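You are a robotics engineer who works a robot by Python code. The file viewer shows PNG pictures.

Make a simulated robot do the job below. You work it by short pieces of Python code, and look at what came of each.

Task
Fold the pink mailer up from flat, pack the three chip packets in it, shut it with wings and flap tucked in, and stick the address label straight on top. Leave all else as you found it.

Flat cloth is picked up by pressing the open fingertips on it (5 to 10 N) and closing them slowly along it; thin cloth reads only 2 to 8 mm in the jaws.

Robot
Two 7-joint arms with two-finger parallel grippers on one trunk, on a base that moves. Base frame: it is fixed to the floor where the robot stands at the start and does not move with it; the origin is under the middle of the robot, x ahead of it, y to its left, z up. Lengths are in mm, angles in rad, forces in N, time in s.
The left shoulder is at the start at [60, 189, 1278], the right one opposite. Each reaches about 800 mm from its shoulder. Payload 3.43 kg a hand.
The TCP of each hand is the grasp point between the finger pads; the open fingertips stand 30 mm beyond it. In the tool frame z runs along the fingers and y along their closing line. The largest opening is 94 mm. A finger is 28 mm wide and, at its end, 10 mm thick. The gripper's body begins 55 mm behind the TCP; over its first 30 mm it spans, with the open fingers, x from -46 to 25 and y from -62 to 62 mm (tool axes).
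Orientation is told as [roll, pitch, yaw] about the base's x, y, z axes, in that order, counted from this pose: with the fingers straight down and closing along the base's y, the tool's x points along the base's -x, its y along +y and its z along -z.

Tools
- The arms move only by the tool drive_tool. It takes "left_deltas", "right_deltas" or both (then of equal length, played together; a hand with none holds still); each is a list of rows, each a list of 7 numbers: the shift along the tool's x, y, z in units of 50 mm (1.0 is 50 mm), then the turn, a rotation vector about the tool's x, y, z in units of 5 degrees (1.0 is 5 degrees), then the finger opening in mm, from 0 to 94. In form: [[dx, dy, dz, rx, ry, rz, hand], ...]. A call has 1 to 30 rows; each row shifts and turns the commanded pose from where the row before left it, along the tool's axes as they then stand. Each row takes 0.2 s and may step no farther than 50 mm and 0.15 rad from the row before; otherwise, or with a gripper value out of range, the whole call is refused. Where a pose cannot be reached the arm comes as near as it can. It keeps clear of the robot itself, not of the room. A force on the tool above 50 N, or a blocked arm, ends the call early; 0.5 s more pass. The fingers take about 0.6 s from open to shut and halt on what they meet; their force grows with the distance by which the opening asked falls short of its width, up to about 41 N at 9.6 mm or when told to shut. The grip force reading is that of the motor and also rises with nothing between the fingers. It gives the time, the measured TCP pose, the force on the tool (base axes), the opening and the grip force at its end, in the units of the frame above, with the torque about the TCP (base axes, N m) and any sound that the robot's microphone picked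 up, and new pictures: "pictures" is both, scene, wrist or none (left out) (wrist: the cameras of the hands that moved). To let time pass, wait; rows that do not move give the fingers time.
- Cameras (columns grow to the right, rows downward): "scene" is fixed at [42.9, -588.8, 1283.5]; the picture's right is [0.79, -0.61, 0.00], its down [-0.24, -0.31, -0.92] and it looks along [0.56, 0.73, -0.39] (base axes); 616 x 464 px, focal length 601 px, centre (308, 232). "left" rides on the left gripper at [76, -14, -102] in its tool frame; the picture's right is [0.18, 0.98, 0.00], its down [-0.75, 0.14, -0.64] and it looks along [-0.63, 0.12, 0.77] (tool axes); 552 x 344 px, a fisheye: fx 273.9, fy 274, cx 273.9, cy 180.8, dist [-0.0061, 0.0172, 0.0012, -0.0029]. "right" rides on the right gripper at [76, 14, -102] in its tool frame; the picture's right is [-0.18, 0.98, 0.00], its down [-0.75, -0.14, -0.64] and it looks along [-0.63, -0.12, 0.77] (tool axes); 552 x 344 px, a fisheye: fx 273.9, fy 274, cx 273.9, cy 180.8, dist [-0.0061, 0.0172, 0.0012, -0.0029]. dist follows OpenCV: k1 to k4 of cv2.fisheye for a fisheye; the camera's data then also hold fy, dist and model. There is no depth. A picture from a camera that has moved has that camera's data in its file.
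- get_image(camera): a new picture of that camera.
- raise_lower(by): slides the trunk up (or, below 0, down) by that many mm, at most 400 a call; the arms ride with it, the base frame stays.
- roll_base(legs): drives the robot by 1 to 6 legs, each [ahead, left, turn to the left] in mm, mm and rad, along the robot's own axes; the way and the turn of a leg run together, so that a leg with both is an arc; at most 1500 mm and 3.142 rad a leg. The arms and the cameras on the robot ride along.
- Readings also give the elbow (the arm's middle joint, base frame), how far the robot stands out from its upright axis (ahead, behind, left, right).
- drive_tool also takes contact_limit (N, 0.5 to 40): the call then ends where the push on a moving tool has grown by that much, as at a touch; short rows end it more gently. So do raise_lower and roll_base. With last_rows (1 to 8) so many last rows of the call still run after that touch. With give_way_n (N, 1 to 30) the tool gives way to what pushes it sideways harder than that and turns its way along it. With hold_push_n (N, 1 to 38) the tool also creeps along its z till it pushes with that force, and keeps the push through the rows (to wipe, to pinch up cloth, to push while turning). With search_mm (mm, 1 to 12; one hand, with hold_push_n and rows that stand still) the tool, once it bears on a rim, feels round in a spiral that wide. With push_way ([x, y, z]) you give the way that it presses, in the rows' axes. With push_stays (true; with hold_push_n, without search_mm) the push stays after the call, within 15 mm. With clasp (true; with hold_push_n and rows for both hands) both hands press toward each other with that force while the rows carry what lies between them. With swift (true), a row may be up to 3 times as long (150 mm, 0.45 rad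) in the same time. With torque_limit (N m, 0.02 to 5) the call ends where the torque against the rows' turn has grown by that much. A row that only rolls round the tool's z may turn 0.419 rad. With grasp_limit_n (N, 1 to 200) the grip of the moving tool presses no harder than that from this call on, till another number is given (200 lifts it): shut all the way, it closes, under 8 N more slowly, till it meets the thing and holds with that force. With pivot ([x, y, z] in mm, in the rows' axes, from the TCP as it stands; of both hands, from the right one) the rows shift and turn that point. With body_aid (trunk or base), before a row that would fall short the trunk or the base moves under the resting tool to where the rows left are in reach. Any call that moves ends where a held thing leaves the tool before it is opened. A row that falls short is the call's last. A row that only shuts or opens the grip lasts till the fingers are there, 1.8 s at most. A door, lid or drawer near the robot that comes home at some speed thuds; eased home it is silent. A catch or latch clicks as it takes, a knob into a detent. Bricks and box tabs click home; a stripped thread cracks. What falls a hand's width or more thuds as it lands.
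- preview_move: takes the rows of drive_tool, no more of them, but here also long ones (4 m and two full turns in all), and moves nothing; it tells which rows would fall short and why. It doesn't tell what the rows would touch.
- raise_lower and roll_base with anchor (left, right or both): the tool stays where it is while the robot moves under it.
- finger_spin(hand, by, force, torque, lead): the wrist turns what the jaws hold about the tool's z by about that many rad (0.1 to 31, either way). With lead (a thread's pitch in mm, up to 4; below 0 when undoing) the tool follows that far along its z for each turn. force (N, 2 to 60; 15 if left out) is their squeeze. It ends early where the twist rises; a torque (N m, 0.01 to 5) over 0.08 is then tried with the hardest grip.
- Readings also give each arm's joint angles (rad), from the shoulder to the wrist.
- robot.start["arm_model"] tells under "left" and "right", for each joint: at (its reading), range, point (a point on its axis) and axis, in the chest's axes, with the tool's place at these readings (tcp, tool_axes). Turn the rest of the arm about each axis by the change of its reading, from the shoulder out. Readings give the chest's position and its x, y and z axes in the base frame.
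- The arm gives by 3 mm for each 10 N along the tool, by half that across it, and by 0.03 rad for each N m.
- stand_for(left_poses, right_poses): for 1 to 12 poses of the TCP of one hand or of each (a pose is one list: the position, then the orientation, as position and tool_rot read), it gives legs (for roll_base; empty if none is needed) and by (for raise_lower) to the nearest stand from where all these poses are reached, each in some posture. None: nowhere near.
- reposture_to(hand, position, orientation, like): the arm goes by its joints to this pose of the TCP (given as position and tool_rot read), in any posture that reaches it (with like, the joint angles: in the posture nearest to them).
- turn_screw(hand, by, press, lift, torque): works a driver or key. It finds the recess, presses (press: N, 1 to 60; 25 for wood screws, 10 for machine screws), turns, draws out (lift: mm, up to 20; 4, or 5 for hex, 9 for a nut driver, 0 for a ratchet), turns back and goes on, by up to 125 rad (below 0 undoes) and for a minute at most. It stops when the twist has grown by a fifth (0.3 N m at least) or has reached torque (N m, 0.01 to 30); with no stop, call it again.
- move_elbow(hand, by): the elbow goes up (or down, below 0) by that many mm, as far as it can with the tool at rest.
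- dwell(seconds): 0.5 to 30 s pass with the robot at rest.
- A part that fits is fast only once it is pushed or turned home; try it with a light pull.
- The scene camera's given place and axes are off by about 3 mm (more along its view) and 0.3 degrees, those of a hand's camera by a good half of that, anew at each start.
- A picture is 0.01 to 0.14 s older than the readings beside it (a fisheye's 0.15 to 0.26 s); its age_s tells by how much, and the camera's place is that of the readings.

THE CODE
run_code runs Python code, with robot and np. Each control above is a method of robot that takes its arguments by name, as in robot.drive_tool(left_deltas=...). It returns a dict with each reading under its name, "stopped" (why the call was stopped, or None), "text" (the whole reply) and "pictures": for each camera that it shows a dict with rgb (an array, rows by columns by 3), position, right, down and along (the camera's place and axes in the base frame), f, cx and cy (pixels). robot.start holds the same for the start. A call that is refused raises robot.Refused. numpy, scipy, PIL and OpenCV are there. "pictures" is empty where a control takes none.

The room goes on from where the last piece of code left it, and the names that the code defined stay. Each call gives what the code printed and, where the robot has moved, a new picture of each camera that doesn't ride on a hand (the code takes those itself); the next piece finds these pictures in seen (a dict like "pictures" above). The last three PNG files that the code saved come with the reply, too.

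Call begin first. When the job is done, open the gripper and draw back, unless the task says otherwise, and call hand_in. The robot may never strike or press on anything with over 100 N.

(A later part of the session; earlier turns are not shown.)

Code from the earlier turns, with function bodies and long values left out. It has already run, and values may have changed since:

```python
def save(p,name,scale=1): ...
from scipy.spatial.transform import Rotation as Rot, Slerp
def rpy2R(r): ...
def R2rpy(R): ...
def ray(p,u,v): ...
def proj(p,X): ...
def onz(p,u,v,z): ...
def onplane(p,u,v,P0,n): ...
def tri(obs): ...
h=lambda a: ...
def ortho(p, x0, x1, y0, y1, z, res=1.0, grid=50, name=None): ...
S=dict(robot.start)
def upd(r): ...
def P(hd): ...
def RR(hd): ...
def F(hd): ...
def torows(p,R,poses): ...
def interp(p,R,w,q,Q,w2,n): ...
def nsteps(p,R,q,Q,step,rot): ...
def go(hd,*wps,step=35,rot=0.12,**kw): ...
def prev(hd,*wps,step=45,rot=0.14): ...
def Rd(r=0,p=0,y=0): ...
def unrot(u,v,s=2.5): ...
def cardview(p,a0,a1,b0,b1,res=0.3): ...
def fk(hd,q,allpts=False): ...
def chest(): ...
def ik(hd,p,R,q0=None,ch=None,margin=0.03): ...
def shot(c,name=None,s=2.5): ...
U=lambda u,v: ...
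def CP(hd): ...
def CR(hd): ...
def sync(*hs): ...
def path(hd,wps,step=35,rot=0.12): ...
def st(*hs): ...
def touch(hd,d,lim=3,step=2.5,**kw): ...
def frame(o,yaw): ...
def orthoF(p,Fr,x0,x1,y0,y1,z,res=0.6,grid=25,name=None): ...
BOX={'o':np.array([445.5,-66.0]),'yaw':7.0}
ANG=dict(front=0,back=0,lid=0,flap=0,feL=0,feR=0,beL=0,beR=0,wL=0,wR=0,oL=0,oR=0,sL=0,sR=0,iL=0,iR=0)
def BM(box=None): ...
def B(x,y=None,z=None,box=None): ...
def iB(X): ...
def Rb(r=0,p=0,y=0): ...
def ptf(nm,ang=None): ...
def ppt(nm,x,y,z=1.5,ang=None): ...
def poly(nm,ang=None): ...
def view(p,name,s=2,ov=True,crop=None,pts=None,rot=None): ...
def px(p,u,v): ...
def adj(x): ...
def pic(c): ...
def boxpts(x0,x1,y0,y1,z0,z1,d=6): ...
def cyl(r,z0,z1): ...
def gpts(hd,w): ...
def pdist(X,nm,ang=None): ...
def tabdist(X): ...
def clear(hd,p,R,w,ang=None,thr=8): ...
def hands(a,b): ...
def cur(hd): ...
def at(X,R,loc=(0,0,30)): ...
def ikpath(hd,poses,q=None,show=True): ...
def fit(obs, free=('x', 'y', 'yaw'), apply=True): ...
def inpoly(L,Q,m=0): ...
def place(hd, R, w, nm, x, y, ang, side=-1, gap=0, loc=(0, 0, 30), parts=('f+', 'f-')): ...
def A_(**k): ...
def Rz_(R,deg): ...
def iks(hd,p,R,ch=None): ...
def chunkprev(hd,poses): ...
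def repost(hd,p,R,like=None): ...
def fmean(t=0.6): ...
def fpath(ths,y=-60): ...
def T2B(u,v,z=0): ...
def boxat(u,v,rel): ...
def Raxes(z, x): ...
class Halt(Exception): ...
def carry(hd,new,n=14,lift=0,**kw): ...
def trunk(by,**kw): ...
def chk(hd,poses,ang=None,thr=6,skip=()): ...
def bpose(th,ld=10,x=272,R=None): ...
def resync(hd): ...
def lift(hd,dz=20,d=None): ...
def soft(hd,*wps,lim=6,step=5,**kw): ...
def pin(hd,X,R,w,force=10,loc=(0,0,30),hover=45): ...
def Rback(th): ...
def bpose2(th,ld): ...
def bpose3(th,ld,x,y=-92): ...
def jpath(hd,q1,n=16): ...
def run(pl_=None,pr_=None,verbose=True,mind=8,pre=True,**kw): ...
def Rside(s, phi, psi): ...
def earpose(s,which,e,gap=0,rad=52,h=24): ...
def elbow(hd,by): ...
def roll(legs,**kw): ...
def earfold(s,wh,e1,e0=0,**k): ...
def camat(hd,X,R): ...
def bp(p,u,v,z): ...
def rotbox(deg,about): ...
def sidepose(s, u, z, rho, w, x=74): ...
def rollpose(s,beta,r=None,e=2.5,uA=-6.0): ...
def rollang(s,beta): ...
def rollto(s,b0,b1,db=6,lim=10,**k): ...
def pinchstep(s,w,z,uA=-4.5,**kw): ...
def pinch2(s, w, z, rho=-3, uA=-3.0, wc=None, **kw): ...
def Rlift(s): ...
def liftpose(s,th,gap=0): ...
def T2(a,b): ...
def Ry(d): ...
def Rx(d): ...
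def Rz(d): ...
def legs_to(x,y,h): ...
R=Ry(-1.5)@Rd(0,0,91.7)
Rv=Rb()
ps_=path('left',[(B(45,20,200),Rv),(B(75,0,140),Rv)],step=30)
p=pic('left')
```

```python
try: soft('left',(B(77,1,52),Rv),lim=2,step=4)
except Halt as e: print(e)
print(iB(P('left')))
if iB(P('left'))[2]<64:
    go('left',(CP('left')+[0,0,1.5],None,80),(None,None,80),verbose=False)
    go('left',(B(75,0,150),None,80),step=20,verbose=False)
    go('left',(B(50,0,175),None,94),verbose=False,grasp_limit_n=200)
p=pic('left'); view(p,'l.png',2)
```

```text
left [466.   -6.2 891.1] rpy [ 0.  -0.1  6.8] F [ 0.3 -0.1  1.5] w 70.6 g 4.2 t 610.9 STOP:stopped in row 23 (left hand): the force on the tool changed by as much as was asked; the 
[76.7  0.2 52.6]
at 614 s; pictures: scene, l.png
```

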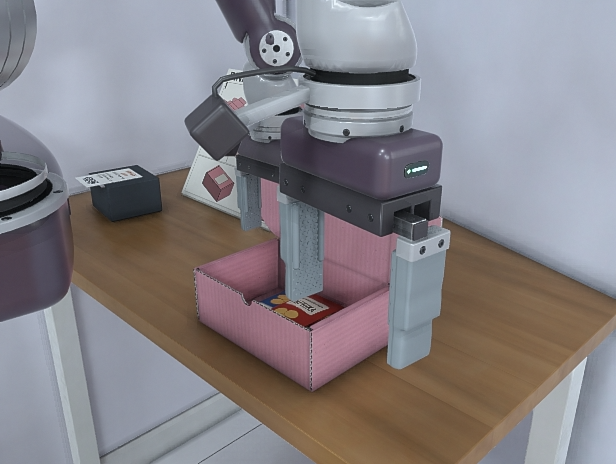

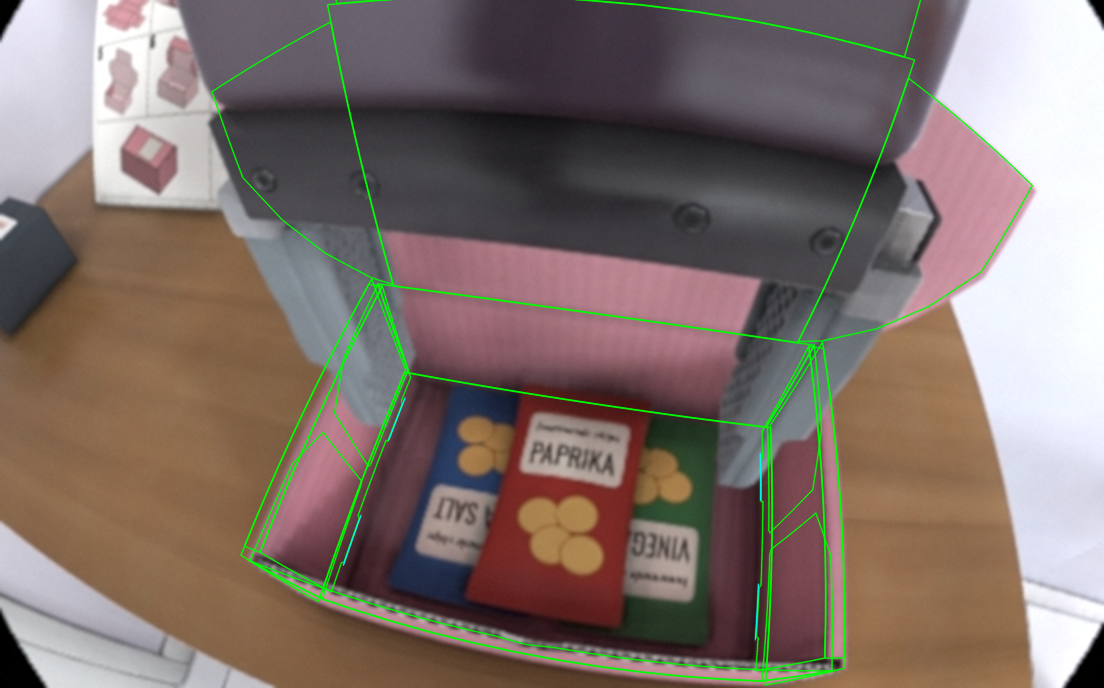

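```python
def wingpath(s,phi,psis,angs,d=52,a=88):
    hd='left' if s>0 else 'right'; nm='wL' if s>0 else 'wR'; out=[]
    for i,om in enumerate(angs):
        psi=np.interp(om,[0,60,120],psis); R=Rside(s,phi,psi); A=A_(**{nm:om})
        out.append((place(hd,R,0,nm,228+a,s*(102+d),A),R,0,A))
    return out
for s in (-1,1):
    hd='left' if s>0 else 'right'
    for phi,psis in [(30,(0,10,15)),(40,(0,10,15)),(50,(0,10,15))]:
        Wp=wingpath(s,phi,psis,[0,20,40,60,80,100,115,127])
        print(s,phi,[ [c for c in clear(hd,p_,R_,0,A,12) if not (c[:2] in('f+','f-') and '/w' in c)] for p_,R_,_,A in Wp])
        w,Q=ikpath(hd,Wp,show=False); print('  ',round(w,1),np.round(Q[0],2).tolist(),np.round(Q[-1],2).tolist())
    print([np.round(iB(x[0]+x[1]@[0,0,30])).tolist() for x in Wp])
for hd,s in (('left',1),('right',-1)):
    R=Rb(0,0,-90*s); ikpath(hd,[(B(149,s*50,345),R)]); ikpath(hd,[(B(149,s*50,268),R)])
```

```text
-1 30 [[], [], [], [], [], [], [], []]
   8.5 [0.14, 1.18, -0.21, 1.45, 0.63, 0.93, -0.69] [0.04, 0.87, -0.03, 1.99, 1.34, 0.56, -1.35]
-1 40 [[], [], [], [], [], [], [], []]
   27.3 [0.18, 1.2, -0.21, 1.51, 0.8, 0.93, -0.86] [0.12, 1.0, -0.12, 1.96, 1.3, 0.75, -1.35]
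-1 50 [[], [], [], [], [], [], [], []]
   49.8 [0.22, 1.21, -0.21, 1.57, 0.95, 0.93, -1.0] [0.18, 1.13, -0.21, 1.92, 1.26, 0.93, -1.34]
[[166.0, -154.0, 169.0], [148.0, -157.0, 170.0], [130.0, -153.0, 170.0], [113.0, -141.0, 170.0], [101.0, -123.0, 171.0], [97.0, -101.0, 171.0], [98.0, -90.0, 171.0], [101.0, -81.0, 171.0]]
1 30 [[], [], [], [], [], [], [], []]
   0.0 [0.2, 0.68, 0.58, 1.26, 0.75, 0.82, -0.65] [0.0, 0.19, 1.07, 1.48, 1.43, 0.48, -1.15]
1 40 [[], [], [], [], [], [], [], []]
   0.0 [0.27, 0.82, 0.42, 1.33, 0.92, 0.93, -0.86] [0.1, 0.42, 0.81, 1.64, 1.59, 0.68, -1.39]
1 50 [[], [], [], [], [], [], [], []]
   18.7 [0.32, 1.17, -0.22, 1.77, 1.11, 0.93, -1.09] [0.18, 1.04, -0.14, 2.15, 1.66, 0.88, -1.6]
[[166.0, 154.0, 169.0], [148.0, 157.0, 170.0], [130.0, 153.0, 170.0], [113.0, 141.0, 170.0], [101.0, 123.0, 171.0], [97.0, 101.0, 171.0], [98.0, 90.0, 171.0], [101.0, 81.0, 171.0]]
left worst 8.5 last q [-0.29, 0.74, -0.22, 1.65, 0.0, 0.93, -1.16]
left worst 0.0 last q [-0.29, 0.65, 0.28, 1.37, 0.0, 0.84, -1.16]
right worst 13.4 last q [-0.31, 0.77, -0.21, 1.6, -0.0, 0.93, -1.39]
right worst 0.0 last q [-0.31, 0.76, 0.14, 1.37, -0.0, 0.87, -1.39]
at 614 s; pictures: none, as the robot has not moved
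```

```python
go('left',(B(20,20,210),None,94),(np.array([310,200,1100]),Rd(0,0,0),40),verbose=False)
trunk(60)
c=B(-315,0,0); roll(legs_to(c[0],c[1],BOX['yaw']))
for s in (-1,1):
    hd='left' if s>0 else 'right'
    Wp=wingpath(s,30,(0,10,15),[0,20,40,60,80,100,115,127])
    w,Q=ikpath(hd,Wp,show=False); print('  ',round(w,1),np.round(Q[0],2).tolist(),np.round(Q[-1],2).tolist())
    R=Rb(0,0,-90*s); ikpath(hd,[(B(149,s*50,345),R)]); ikpath(hd,[(B(149,s*50,256),R)])
```

```text
[23.4, 1.8, 1331.2] None
left [ 311.4  200.6 1156.8] rpy [0.1 0.2 0.1] F [ 0.7 -0.6  0. ] w 39.8 g 0.1 t 617.4 
right [ 279.9 -326.5 1162.1] rpy [ 0.1 -0.2  0. ] F [ 0.  -0.1  0. ] w 94.0 g 0.1 t 617.4 
[73.5, -53.4, 0.126] [75.4, -55.7, 1330.5] None
left [ 335.3  179.5 1156.4] rpy [0.2 0.2 7.4] F [0.5 0.7 0.5] w 39.8 g 0.1 t 619.6 
right [ 372.1 -347.2 1161.7] rpy [ 0.2 -0.1  7.5] F [ 0.5 -0.6 -0.2] w 94.0 g 0.1 t 619.6 
   0.0 [0.19, 0.9, 0.38, 1.43, 0.83, 0.73, -0.9] [0.02, 0.42, 0.98, 1.59, 1.74, 0.52, -1.65]
right worst 0.0 last q [-0.33, 0.55, 0.21, 1.61, -0.0, 0.77, -1.23]
right worst 0.0 last q [-0.33, 0.71, 0.28, 1.58, -0.0, 0.57, -1.23]
   0.0 [0.2, 0.84, 0.51, 1.32, 0.8, 0.76, -0.87] [0.04, 0.35, 1.11, 1.48, 1.63, 0.52, -1.55]
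left worst 0.0 last q [-0.32, 0.5, 0.3, 1.56, 0.0, 0.78, -1.25]
left worst 0.0 last q [-0.32, 0.67, 0.37, 1.53, 0.0, 0.58, -1.25]
at 620 s; pictures: scene
```

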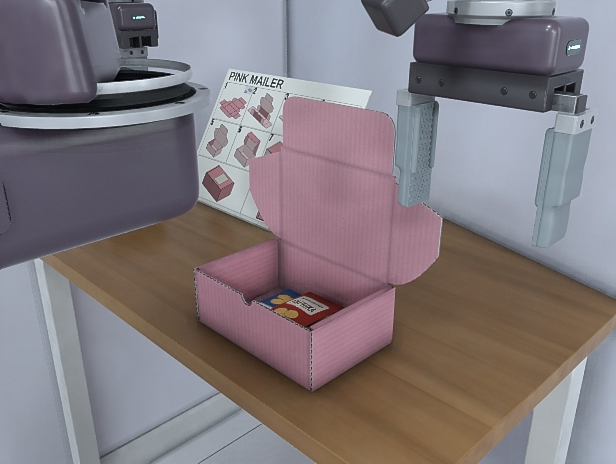

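```python
R=Rb(0,0,-90)
ps_=path('left',[(B(30,130,365),R,50),(B(150,50,360),R,50)])
chk('left',ps_,thr=15); run(ps_,None)
p=pic('left'); view(p,'l.png',2)
ps=pic('scene'); view(ps,'s.png',3,crop=(170,40,470,400));
```

```text
left rows 19 near: []
left [ 531.2   54.1 1198.1] rpy [  0.3  -0.2 -83. ] F [ 0.4 -0.3  0. ] w 49.8 g 0.0 t 623.9
at 624 s; pictures: scene, l.png, s.png
```

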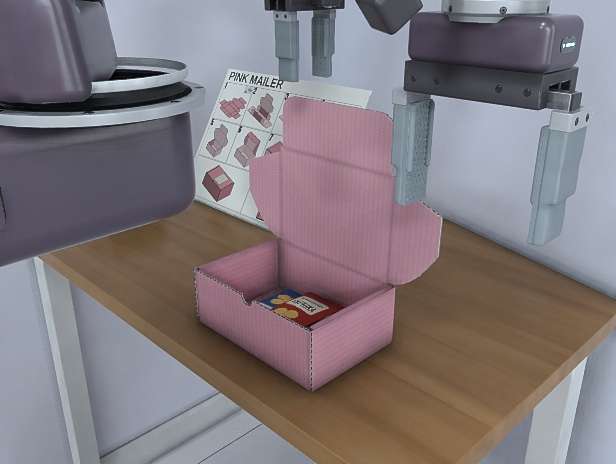

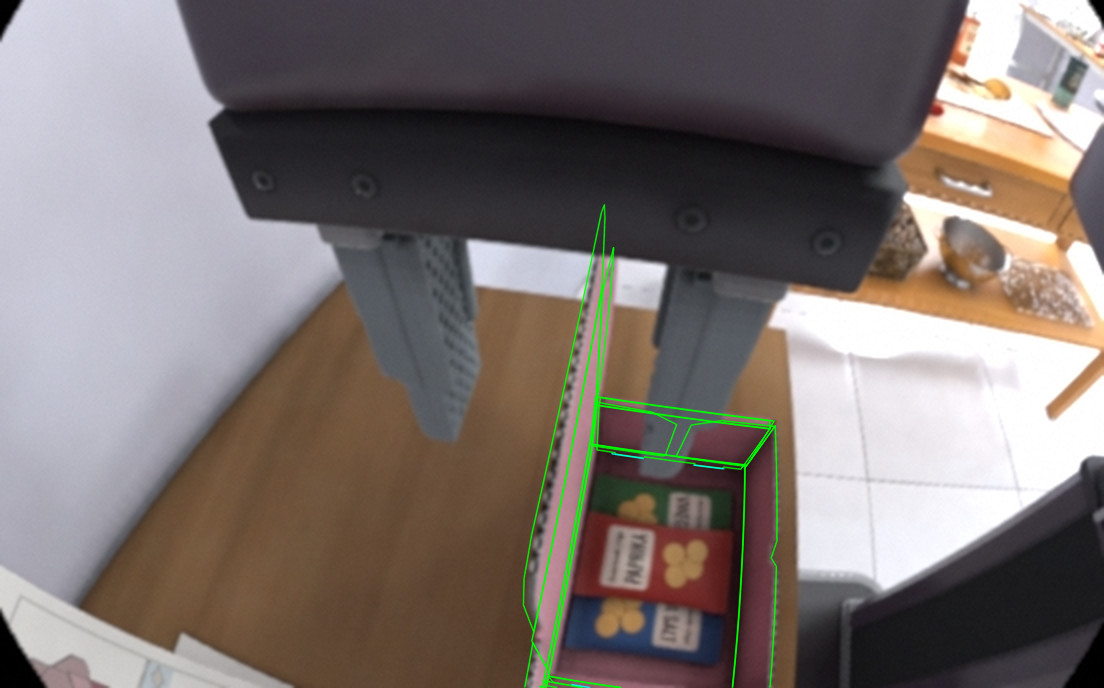

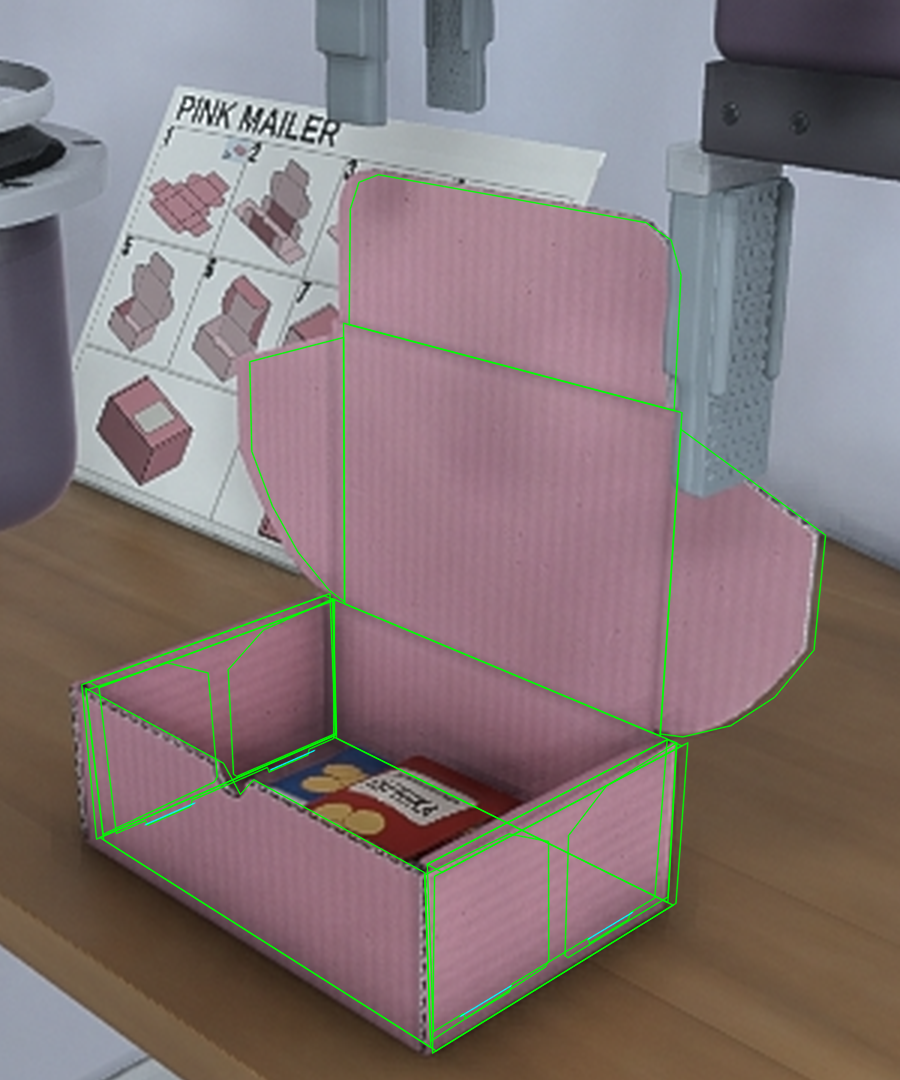

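```python
soft('left',(B(152,50,258),R,50),lim=4,step=8)
go('left',(None,None,20),(None,None,0),(None,None,0),grasp_limit_n=30)
go('left',(B(155,50,258),R),verbose=False); ANG['lid']=-2.8
Wp=wingpath(-1,30,(0,10,15),np.arange(-0,128,7))
R0=Wp[0][1]
start=Wp[0][0]+BM()@[18,0,0]
ps_=path('right',[(np.array([430,-330,1130]),None,0),(start+BM()@[0,-70,30],R0,0),(start,R0,0)])
chk('right',ps_,thr=12); print(min(hands(cur('left'),x) for x in ps_+[w[:3] for w in Wp]))
run(None,ps_)
p=pic('right'); view(p,'r.png',2)
p=pic('left'); view(p,'l.png',2)
```

```text
left [ 534.1   52.9 1097.3] rpy [  0.1   0.  -83. ] F [ 0.7 -0.3 -0.4] w 49.8 g 0.1 t 628.4 
left [ 534.2   54.3 1098.6] rpy [ -0.1  -0.1 -83.1] F [ 0.2 -0.2 -0.3] w 6.6 g 37.8 t 630.4 
right rows 12 near: []
85
right [ 595.2 -161.  1032.6] rpy [29.7 -0.2  7. ] F [ 0.1  0.6 -0.2] w 0.0 g 28.7 t 633.7
at 634 s; pictures: scene, r.png, l.png
```

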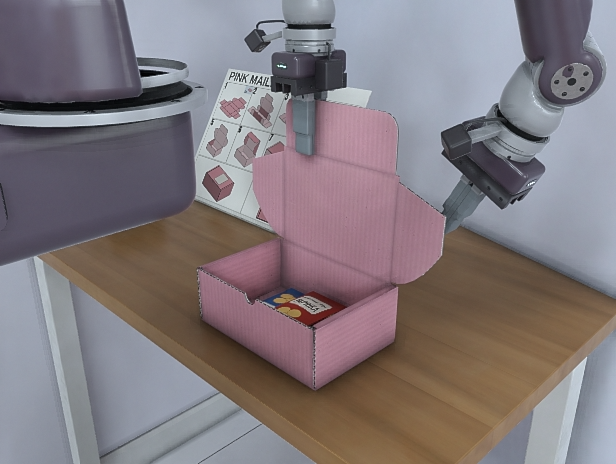

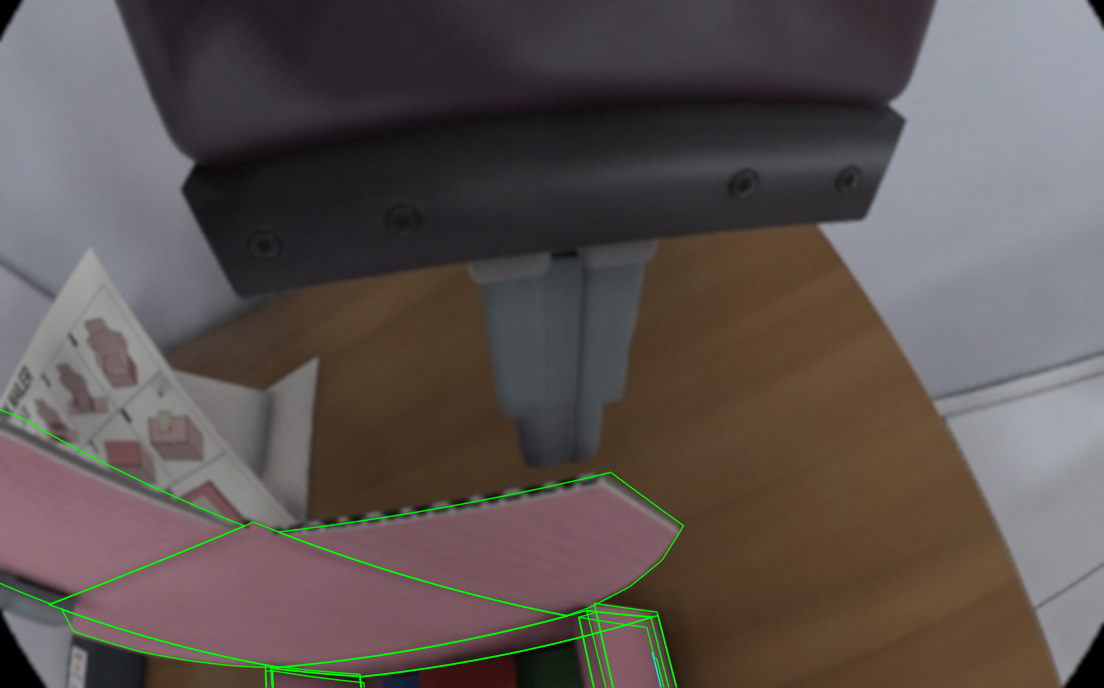

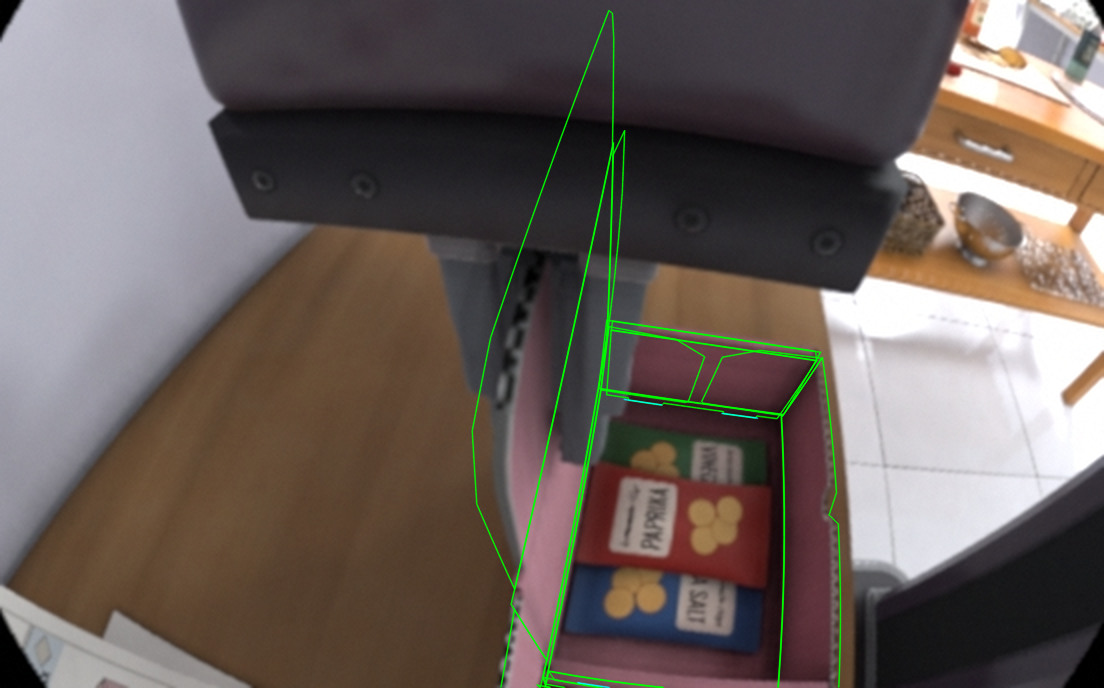

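```python
def rotabout(pose,X,axis,deg):
    M=Rot.from_rotvec(np.radians(deg)*np.array(axis,float)).as_matrix()
    return (X+M@(pose[0]-X),M@pose[1],pose[2])
Yb=BM()[:,1]
H=B(154,0,81.5)
go('left',rotabout(cur('left'),H,Yb,4),step=4)
ps=pic('scene'); view(ps,'s.png',3,crop=(170,40,470,400));
p=pic('right'); view(p,'r.png',2)
```

```text
left [ 550.3   54.9 1096.6] rpy [ -4.2  -0.2 -83. ] F [ 0.1 -0.2 -0.3] w 6.6 g 38.5 t 635.1
at 635 s; pictures: scene, s.png, r.png
```

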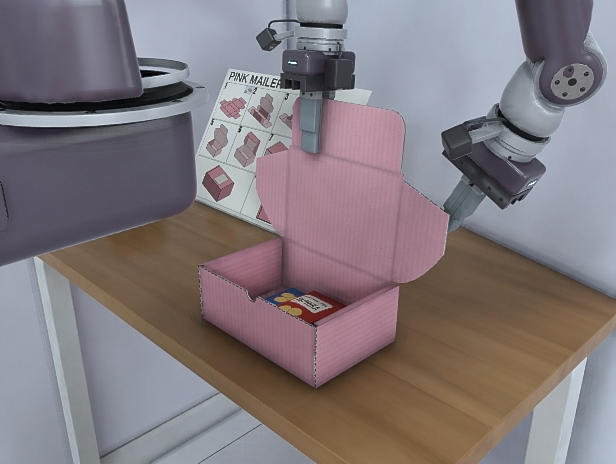

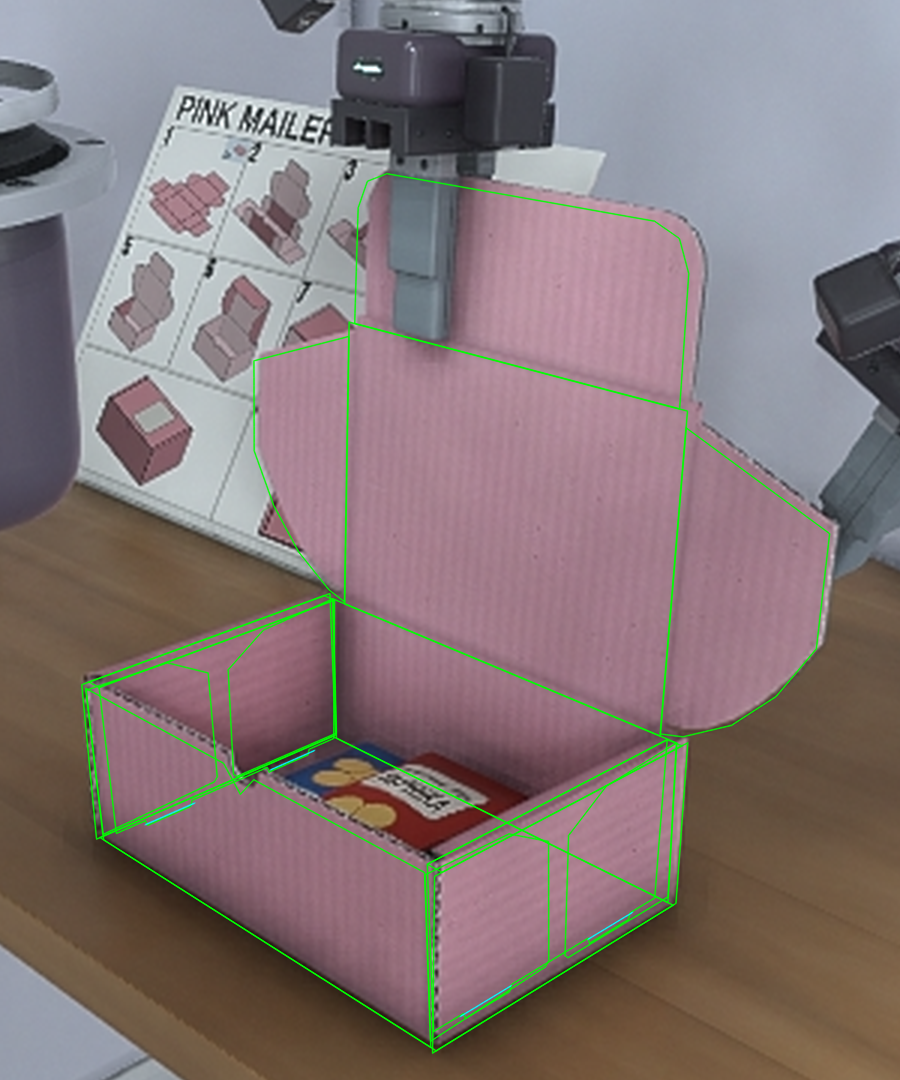

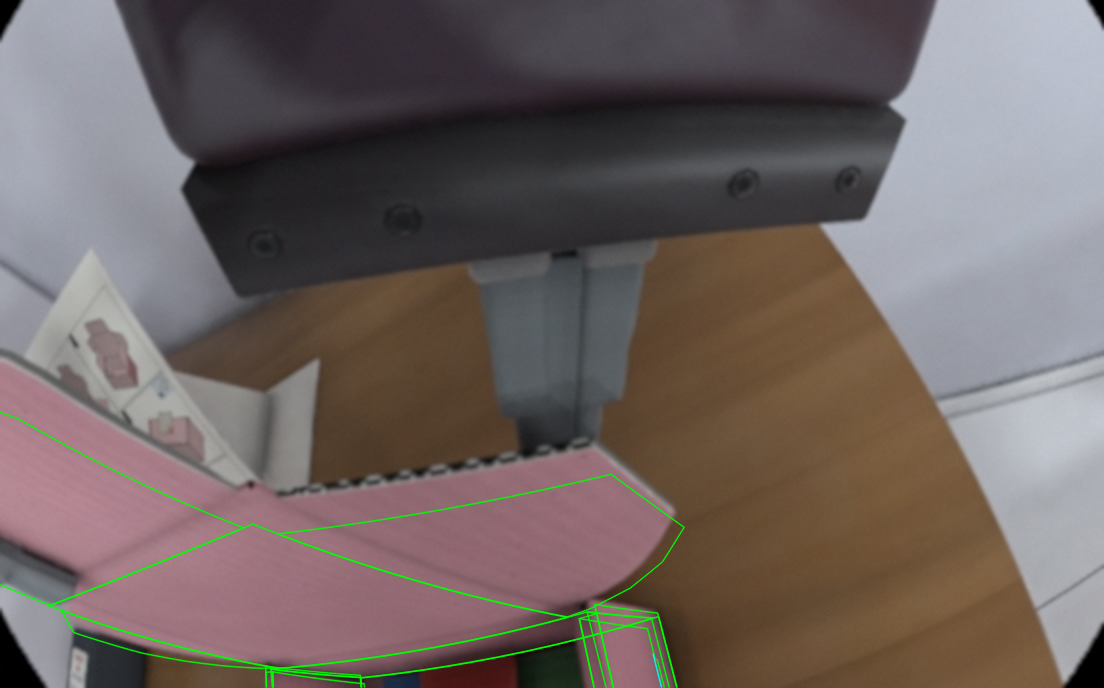

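```python
fit([(ps,436,1040,'base',0,-114,0),(ps,97,828,'base',0,114,0),(ps,436,860,'front',-81,-111,0),(ps,87,678,'front',-81,111,0),
     (ps,836,523,'wR',340,-174),(ps,703,403,'lid',373,-102),(ps,258,355,'wL',340,174),
     (p,596,440,'wR',340,-174),(p,675,511,'wR',292,-174),(p,252,484,'lid',373,-102)],free=('x','y','yaw','lid'))
Wp=wingpath(-1,30,(0,10,15),np.arange(0,66,5))
run(None,[w[:3] for w in Wp],contact_limit=8); ANG['wR']=65; st('left')
ps=pic('scene'); view(ps,'s.png',3,crop=(170,40,470,400));
p=pic('right'); view(p,'r.png',2)
```

```text
fit [394.6 -12.1] 6.9 {'lid': -4.8} res [2.3 4.6 4.3 2.6 1.  2.7 2.4 1.8 2.9 0.8]
right [ 523.5 -148.6 1034.7] rpy [22.6 -7.8  1.5] F [ 2.9 -0.7  0.9] w 0.0 g 29.3 t 638.5 
left [ 549.9   55.2 1096.6] rpy [ -4.4   0.  -84. ] F [-1.6  0.6  0.3] w 6.6 g 38.4 t 638.5
at 638 s; pictures: scene, s.png, r.png
```

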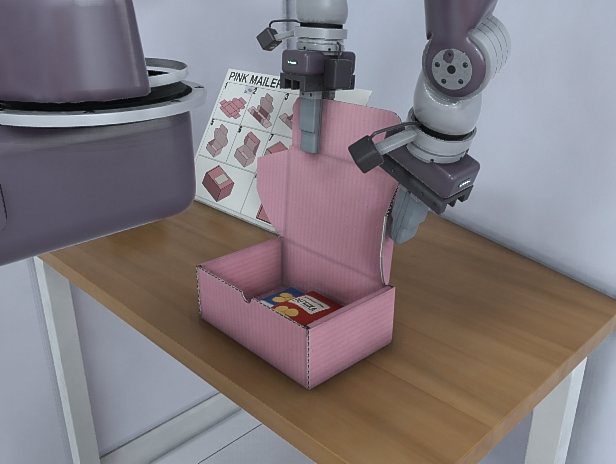

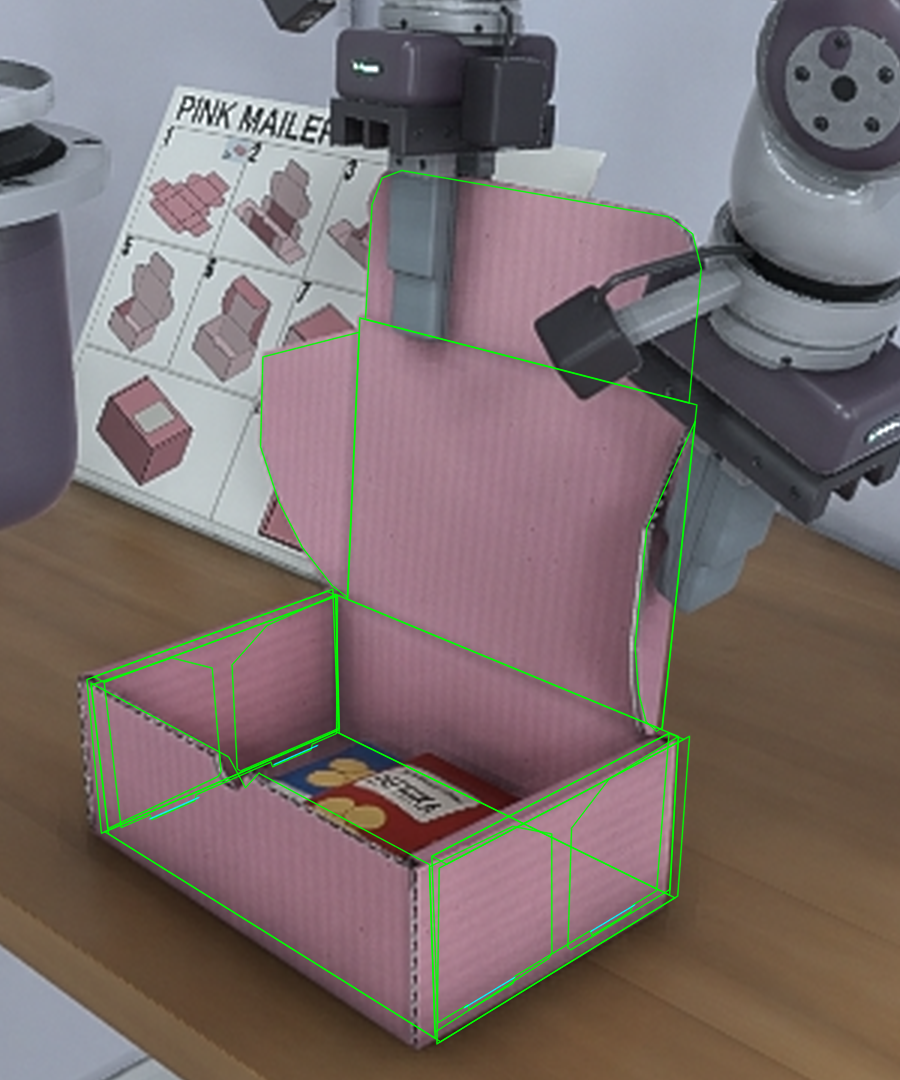

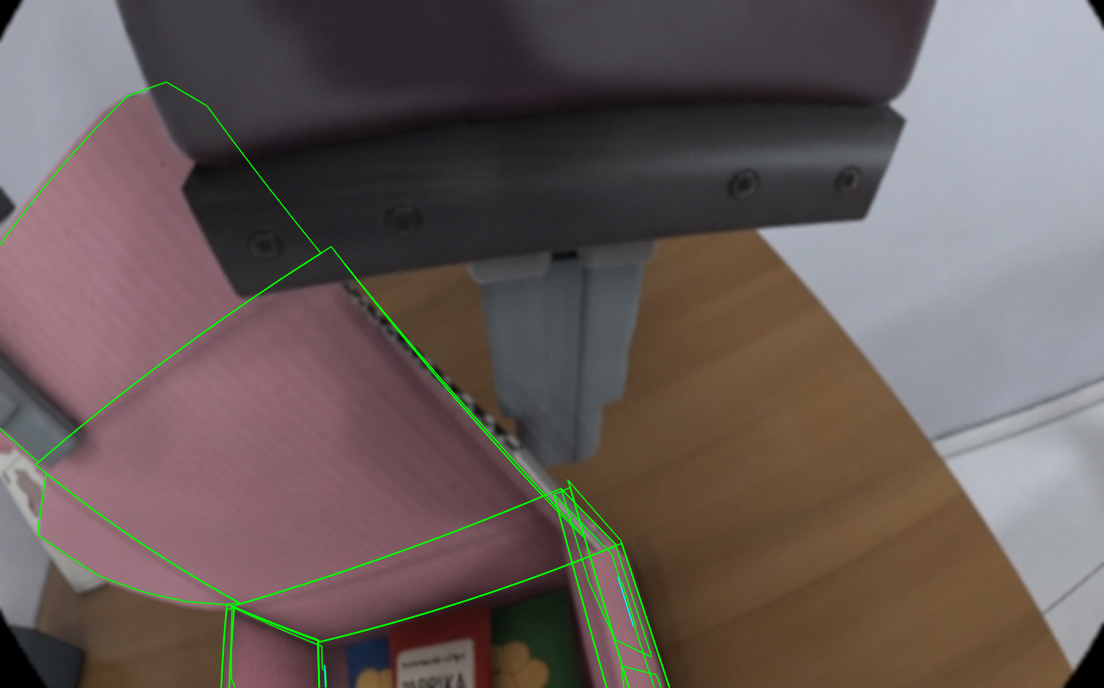

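```python
fit([(ps,417,1045,'base',0,-114,0),(ps,90,826,'base',0,114,0),(ps,416,862,'front',-81,-111,0),(ps,80,678,'front',-81,111,0),(ps,666,897,'base',148,-114,0),
     (ps,644,528,'wR',340,-174),(ps,263,355,'wL',340,174),(p,516,445,'wR',340,-174)],free=('x','y','yaw','lid','wR'))
Wp=wingpath(-1,30,(0,10,15),np.arange(67,123,5))
print(min(hands(cur('left'),x[:3]) for x in Wp))
run(None,[w[:3] for w in Wp],contact_limit=8); ANG['wR']=122; st('left')
ps=pic('scene'); view(ps,'s.png',3,crop=(170,40,470,400));
p=pic('right'); view(p,'r.png',2)
pl=pic('left'); view(pl,'l.png',2)
```

```text
fit [391.8  -6.4] 5.8 {'lid': -4.5, 'wR': 59.4} res [2.1 4.1 3.5 0.8 2.3 1.8 1.4 2.3]
77
right [ 501.1  -94.1 1029.1] rpy [ 22.9 -11.6  -0.9] F [ 0.2 -3.3  0.3] w 0.0 g 28.3 t 641.6 
left [ 549.4   56.1 1098.9] rpy [ -4.3   0.1 -83.6] F [-0.8  3.3  1.4] w 6.6 g 37.7 t 641.6
at 642 s; pictures: scene, s.png, r.png, l.png
```

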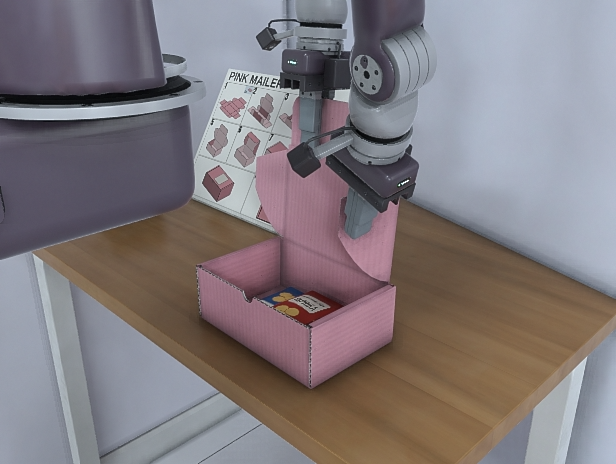

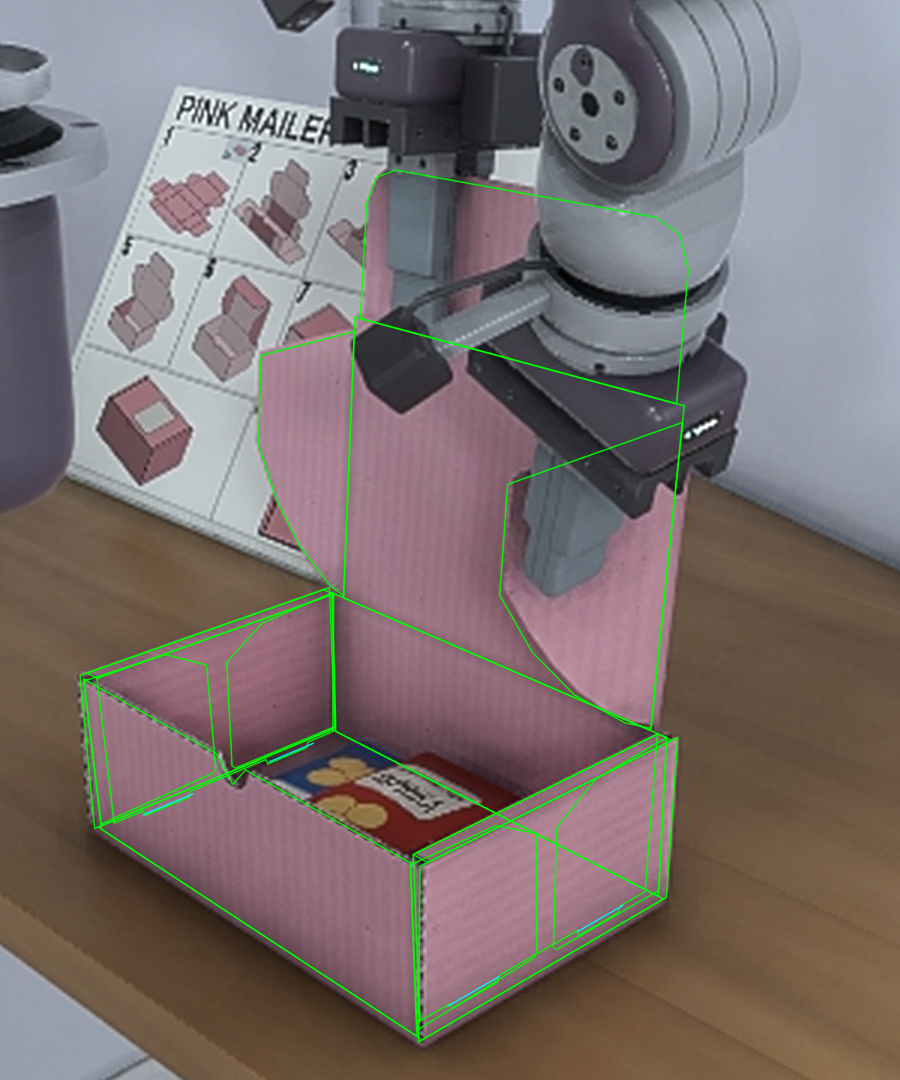

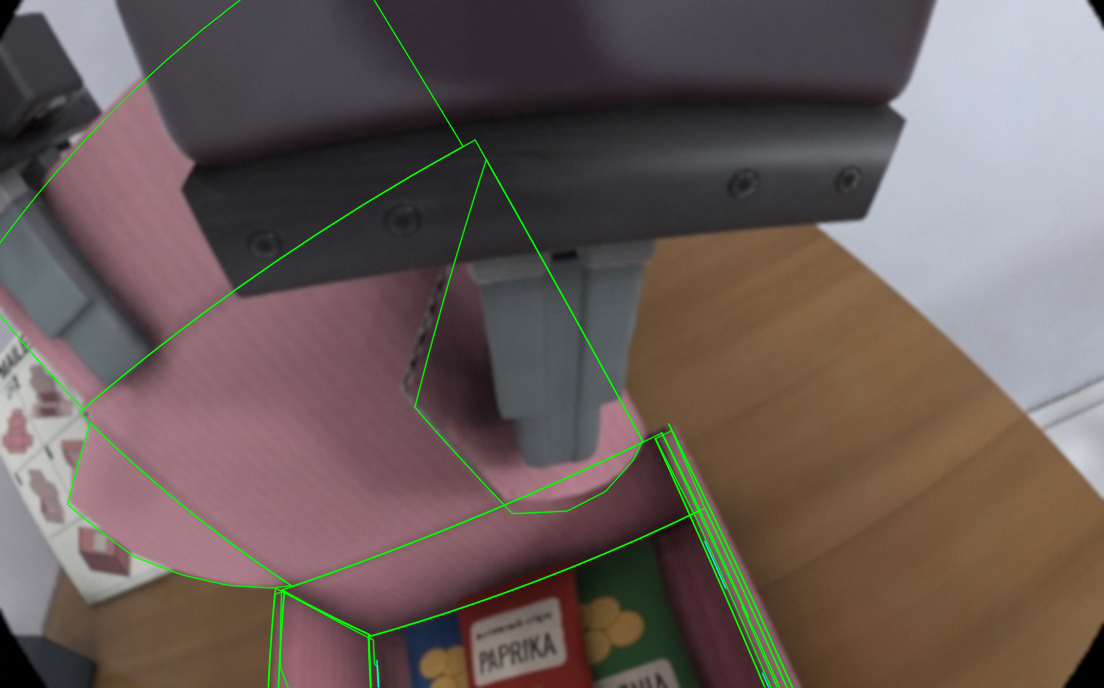

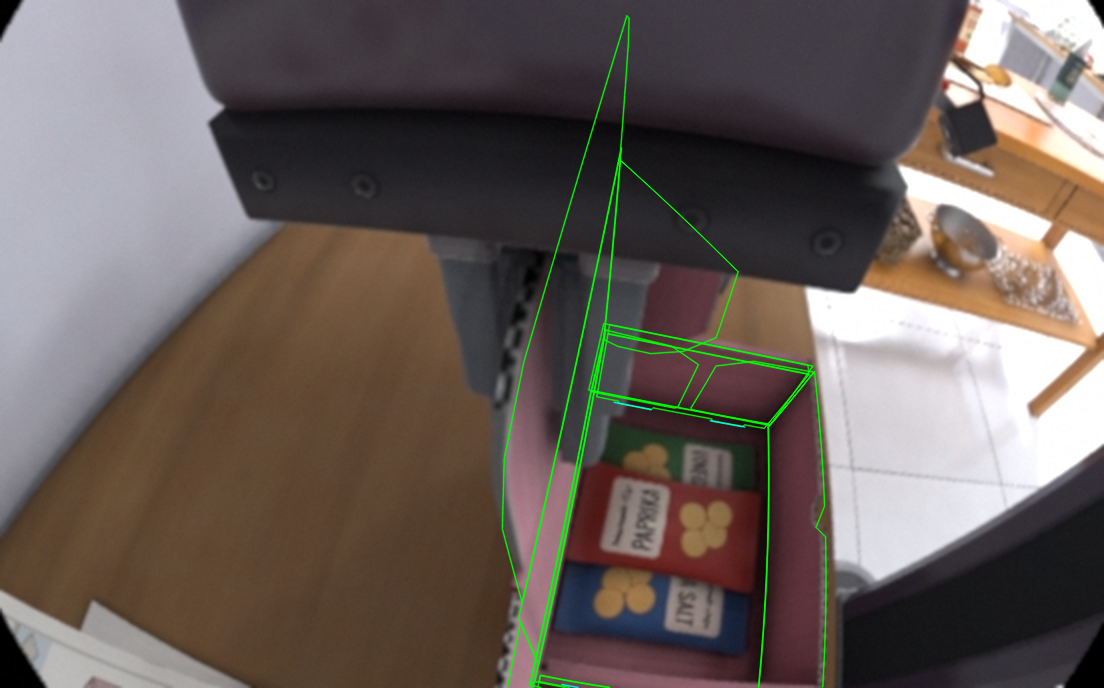

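```python
Wp=wingpath(-1,30,(0,10,15),np.arange(115,55,-10))
run(None,[w[:3] for w in Wp]); ANG['wR']=85
go('right',(CP('right')+BM()@[0,-25,10],None),verbose=False)
ps=pic('scene'); view(ps,'s.png',3,crop=(170,40,470,400));
p=pic('right'); view(p,'r.png',2)
```

```text
right [ 518.6 -145.  1035.2] rpy [23.  -8.1  0.3] F [ 0.3 -0.4  1. ] w 0.0 g 28.6 t 643.2
at 644 s; pictures: scene, s.png, r.png
```

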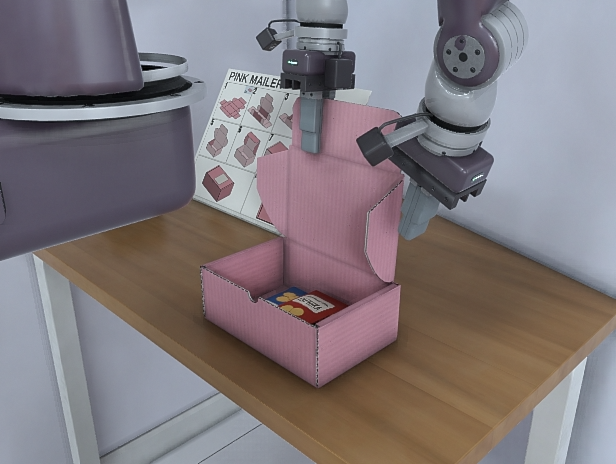

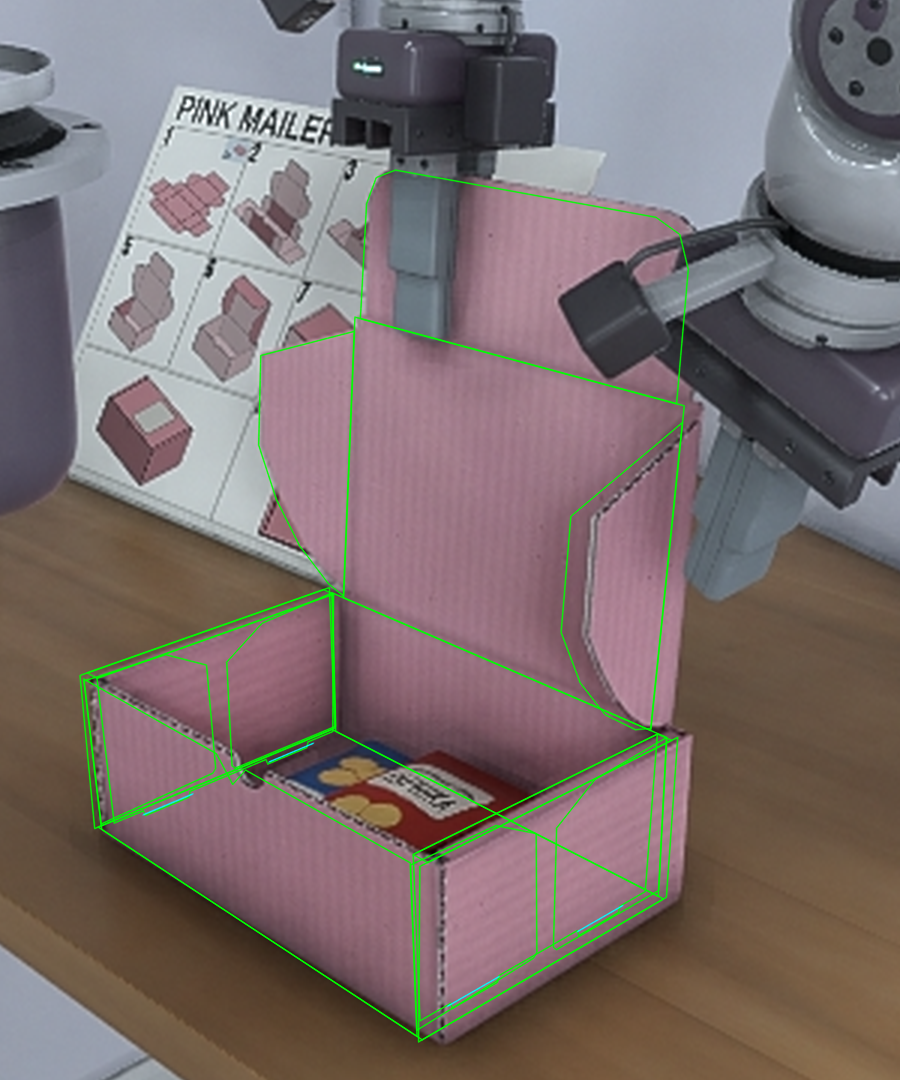

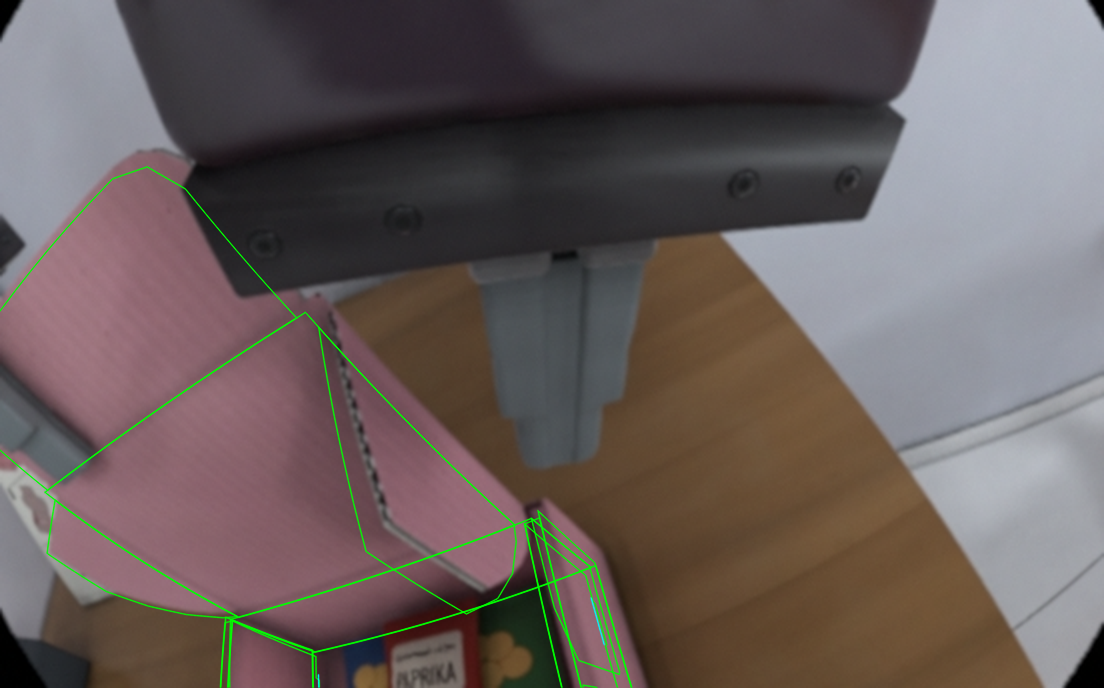

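```python
fit([(ps,443,1040,'base',0,-114,0),(ps,103,828,'base',0,114,0),(ps,443,858,'front',-81,-111,0),(ps,94,679,'front',-81,111,0),(ps,681,897,'base',148,-114,0),
     (ps,595,518,'wR',340,-174),(ps,587,636,'wR',292,-174),(ps,262,355,'wL',340,174),(ps,700,402,'lid',373,-102),
     (p,386,521,'wR',340,-174),(p,485,591,'wR',292,-174),(p,318,294,'lid',373,-102)],free=('x','y','yaw','lid','wR'))
view(ps,'s.png',3,crop=(170,40,470,400)); view(p,'r.png',2);
```

```text
fit [398.  -12.1] 7.2 {'lid': -3.7, 'wR': 82.9} res [2.  4.  3.6 1.4 0.7 0.2 0.9 0.6 1.  0.4 1.5 2.1]
at 644 s; pictures: s.png, r.png
```

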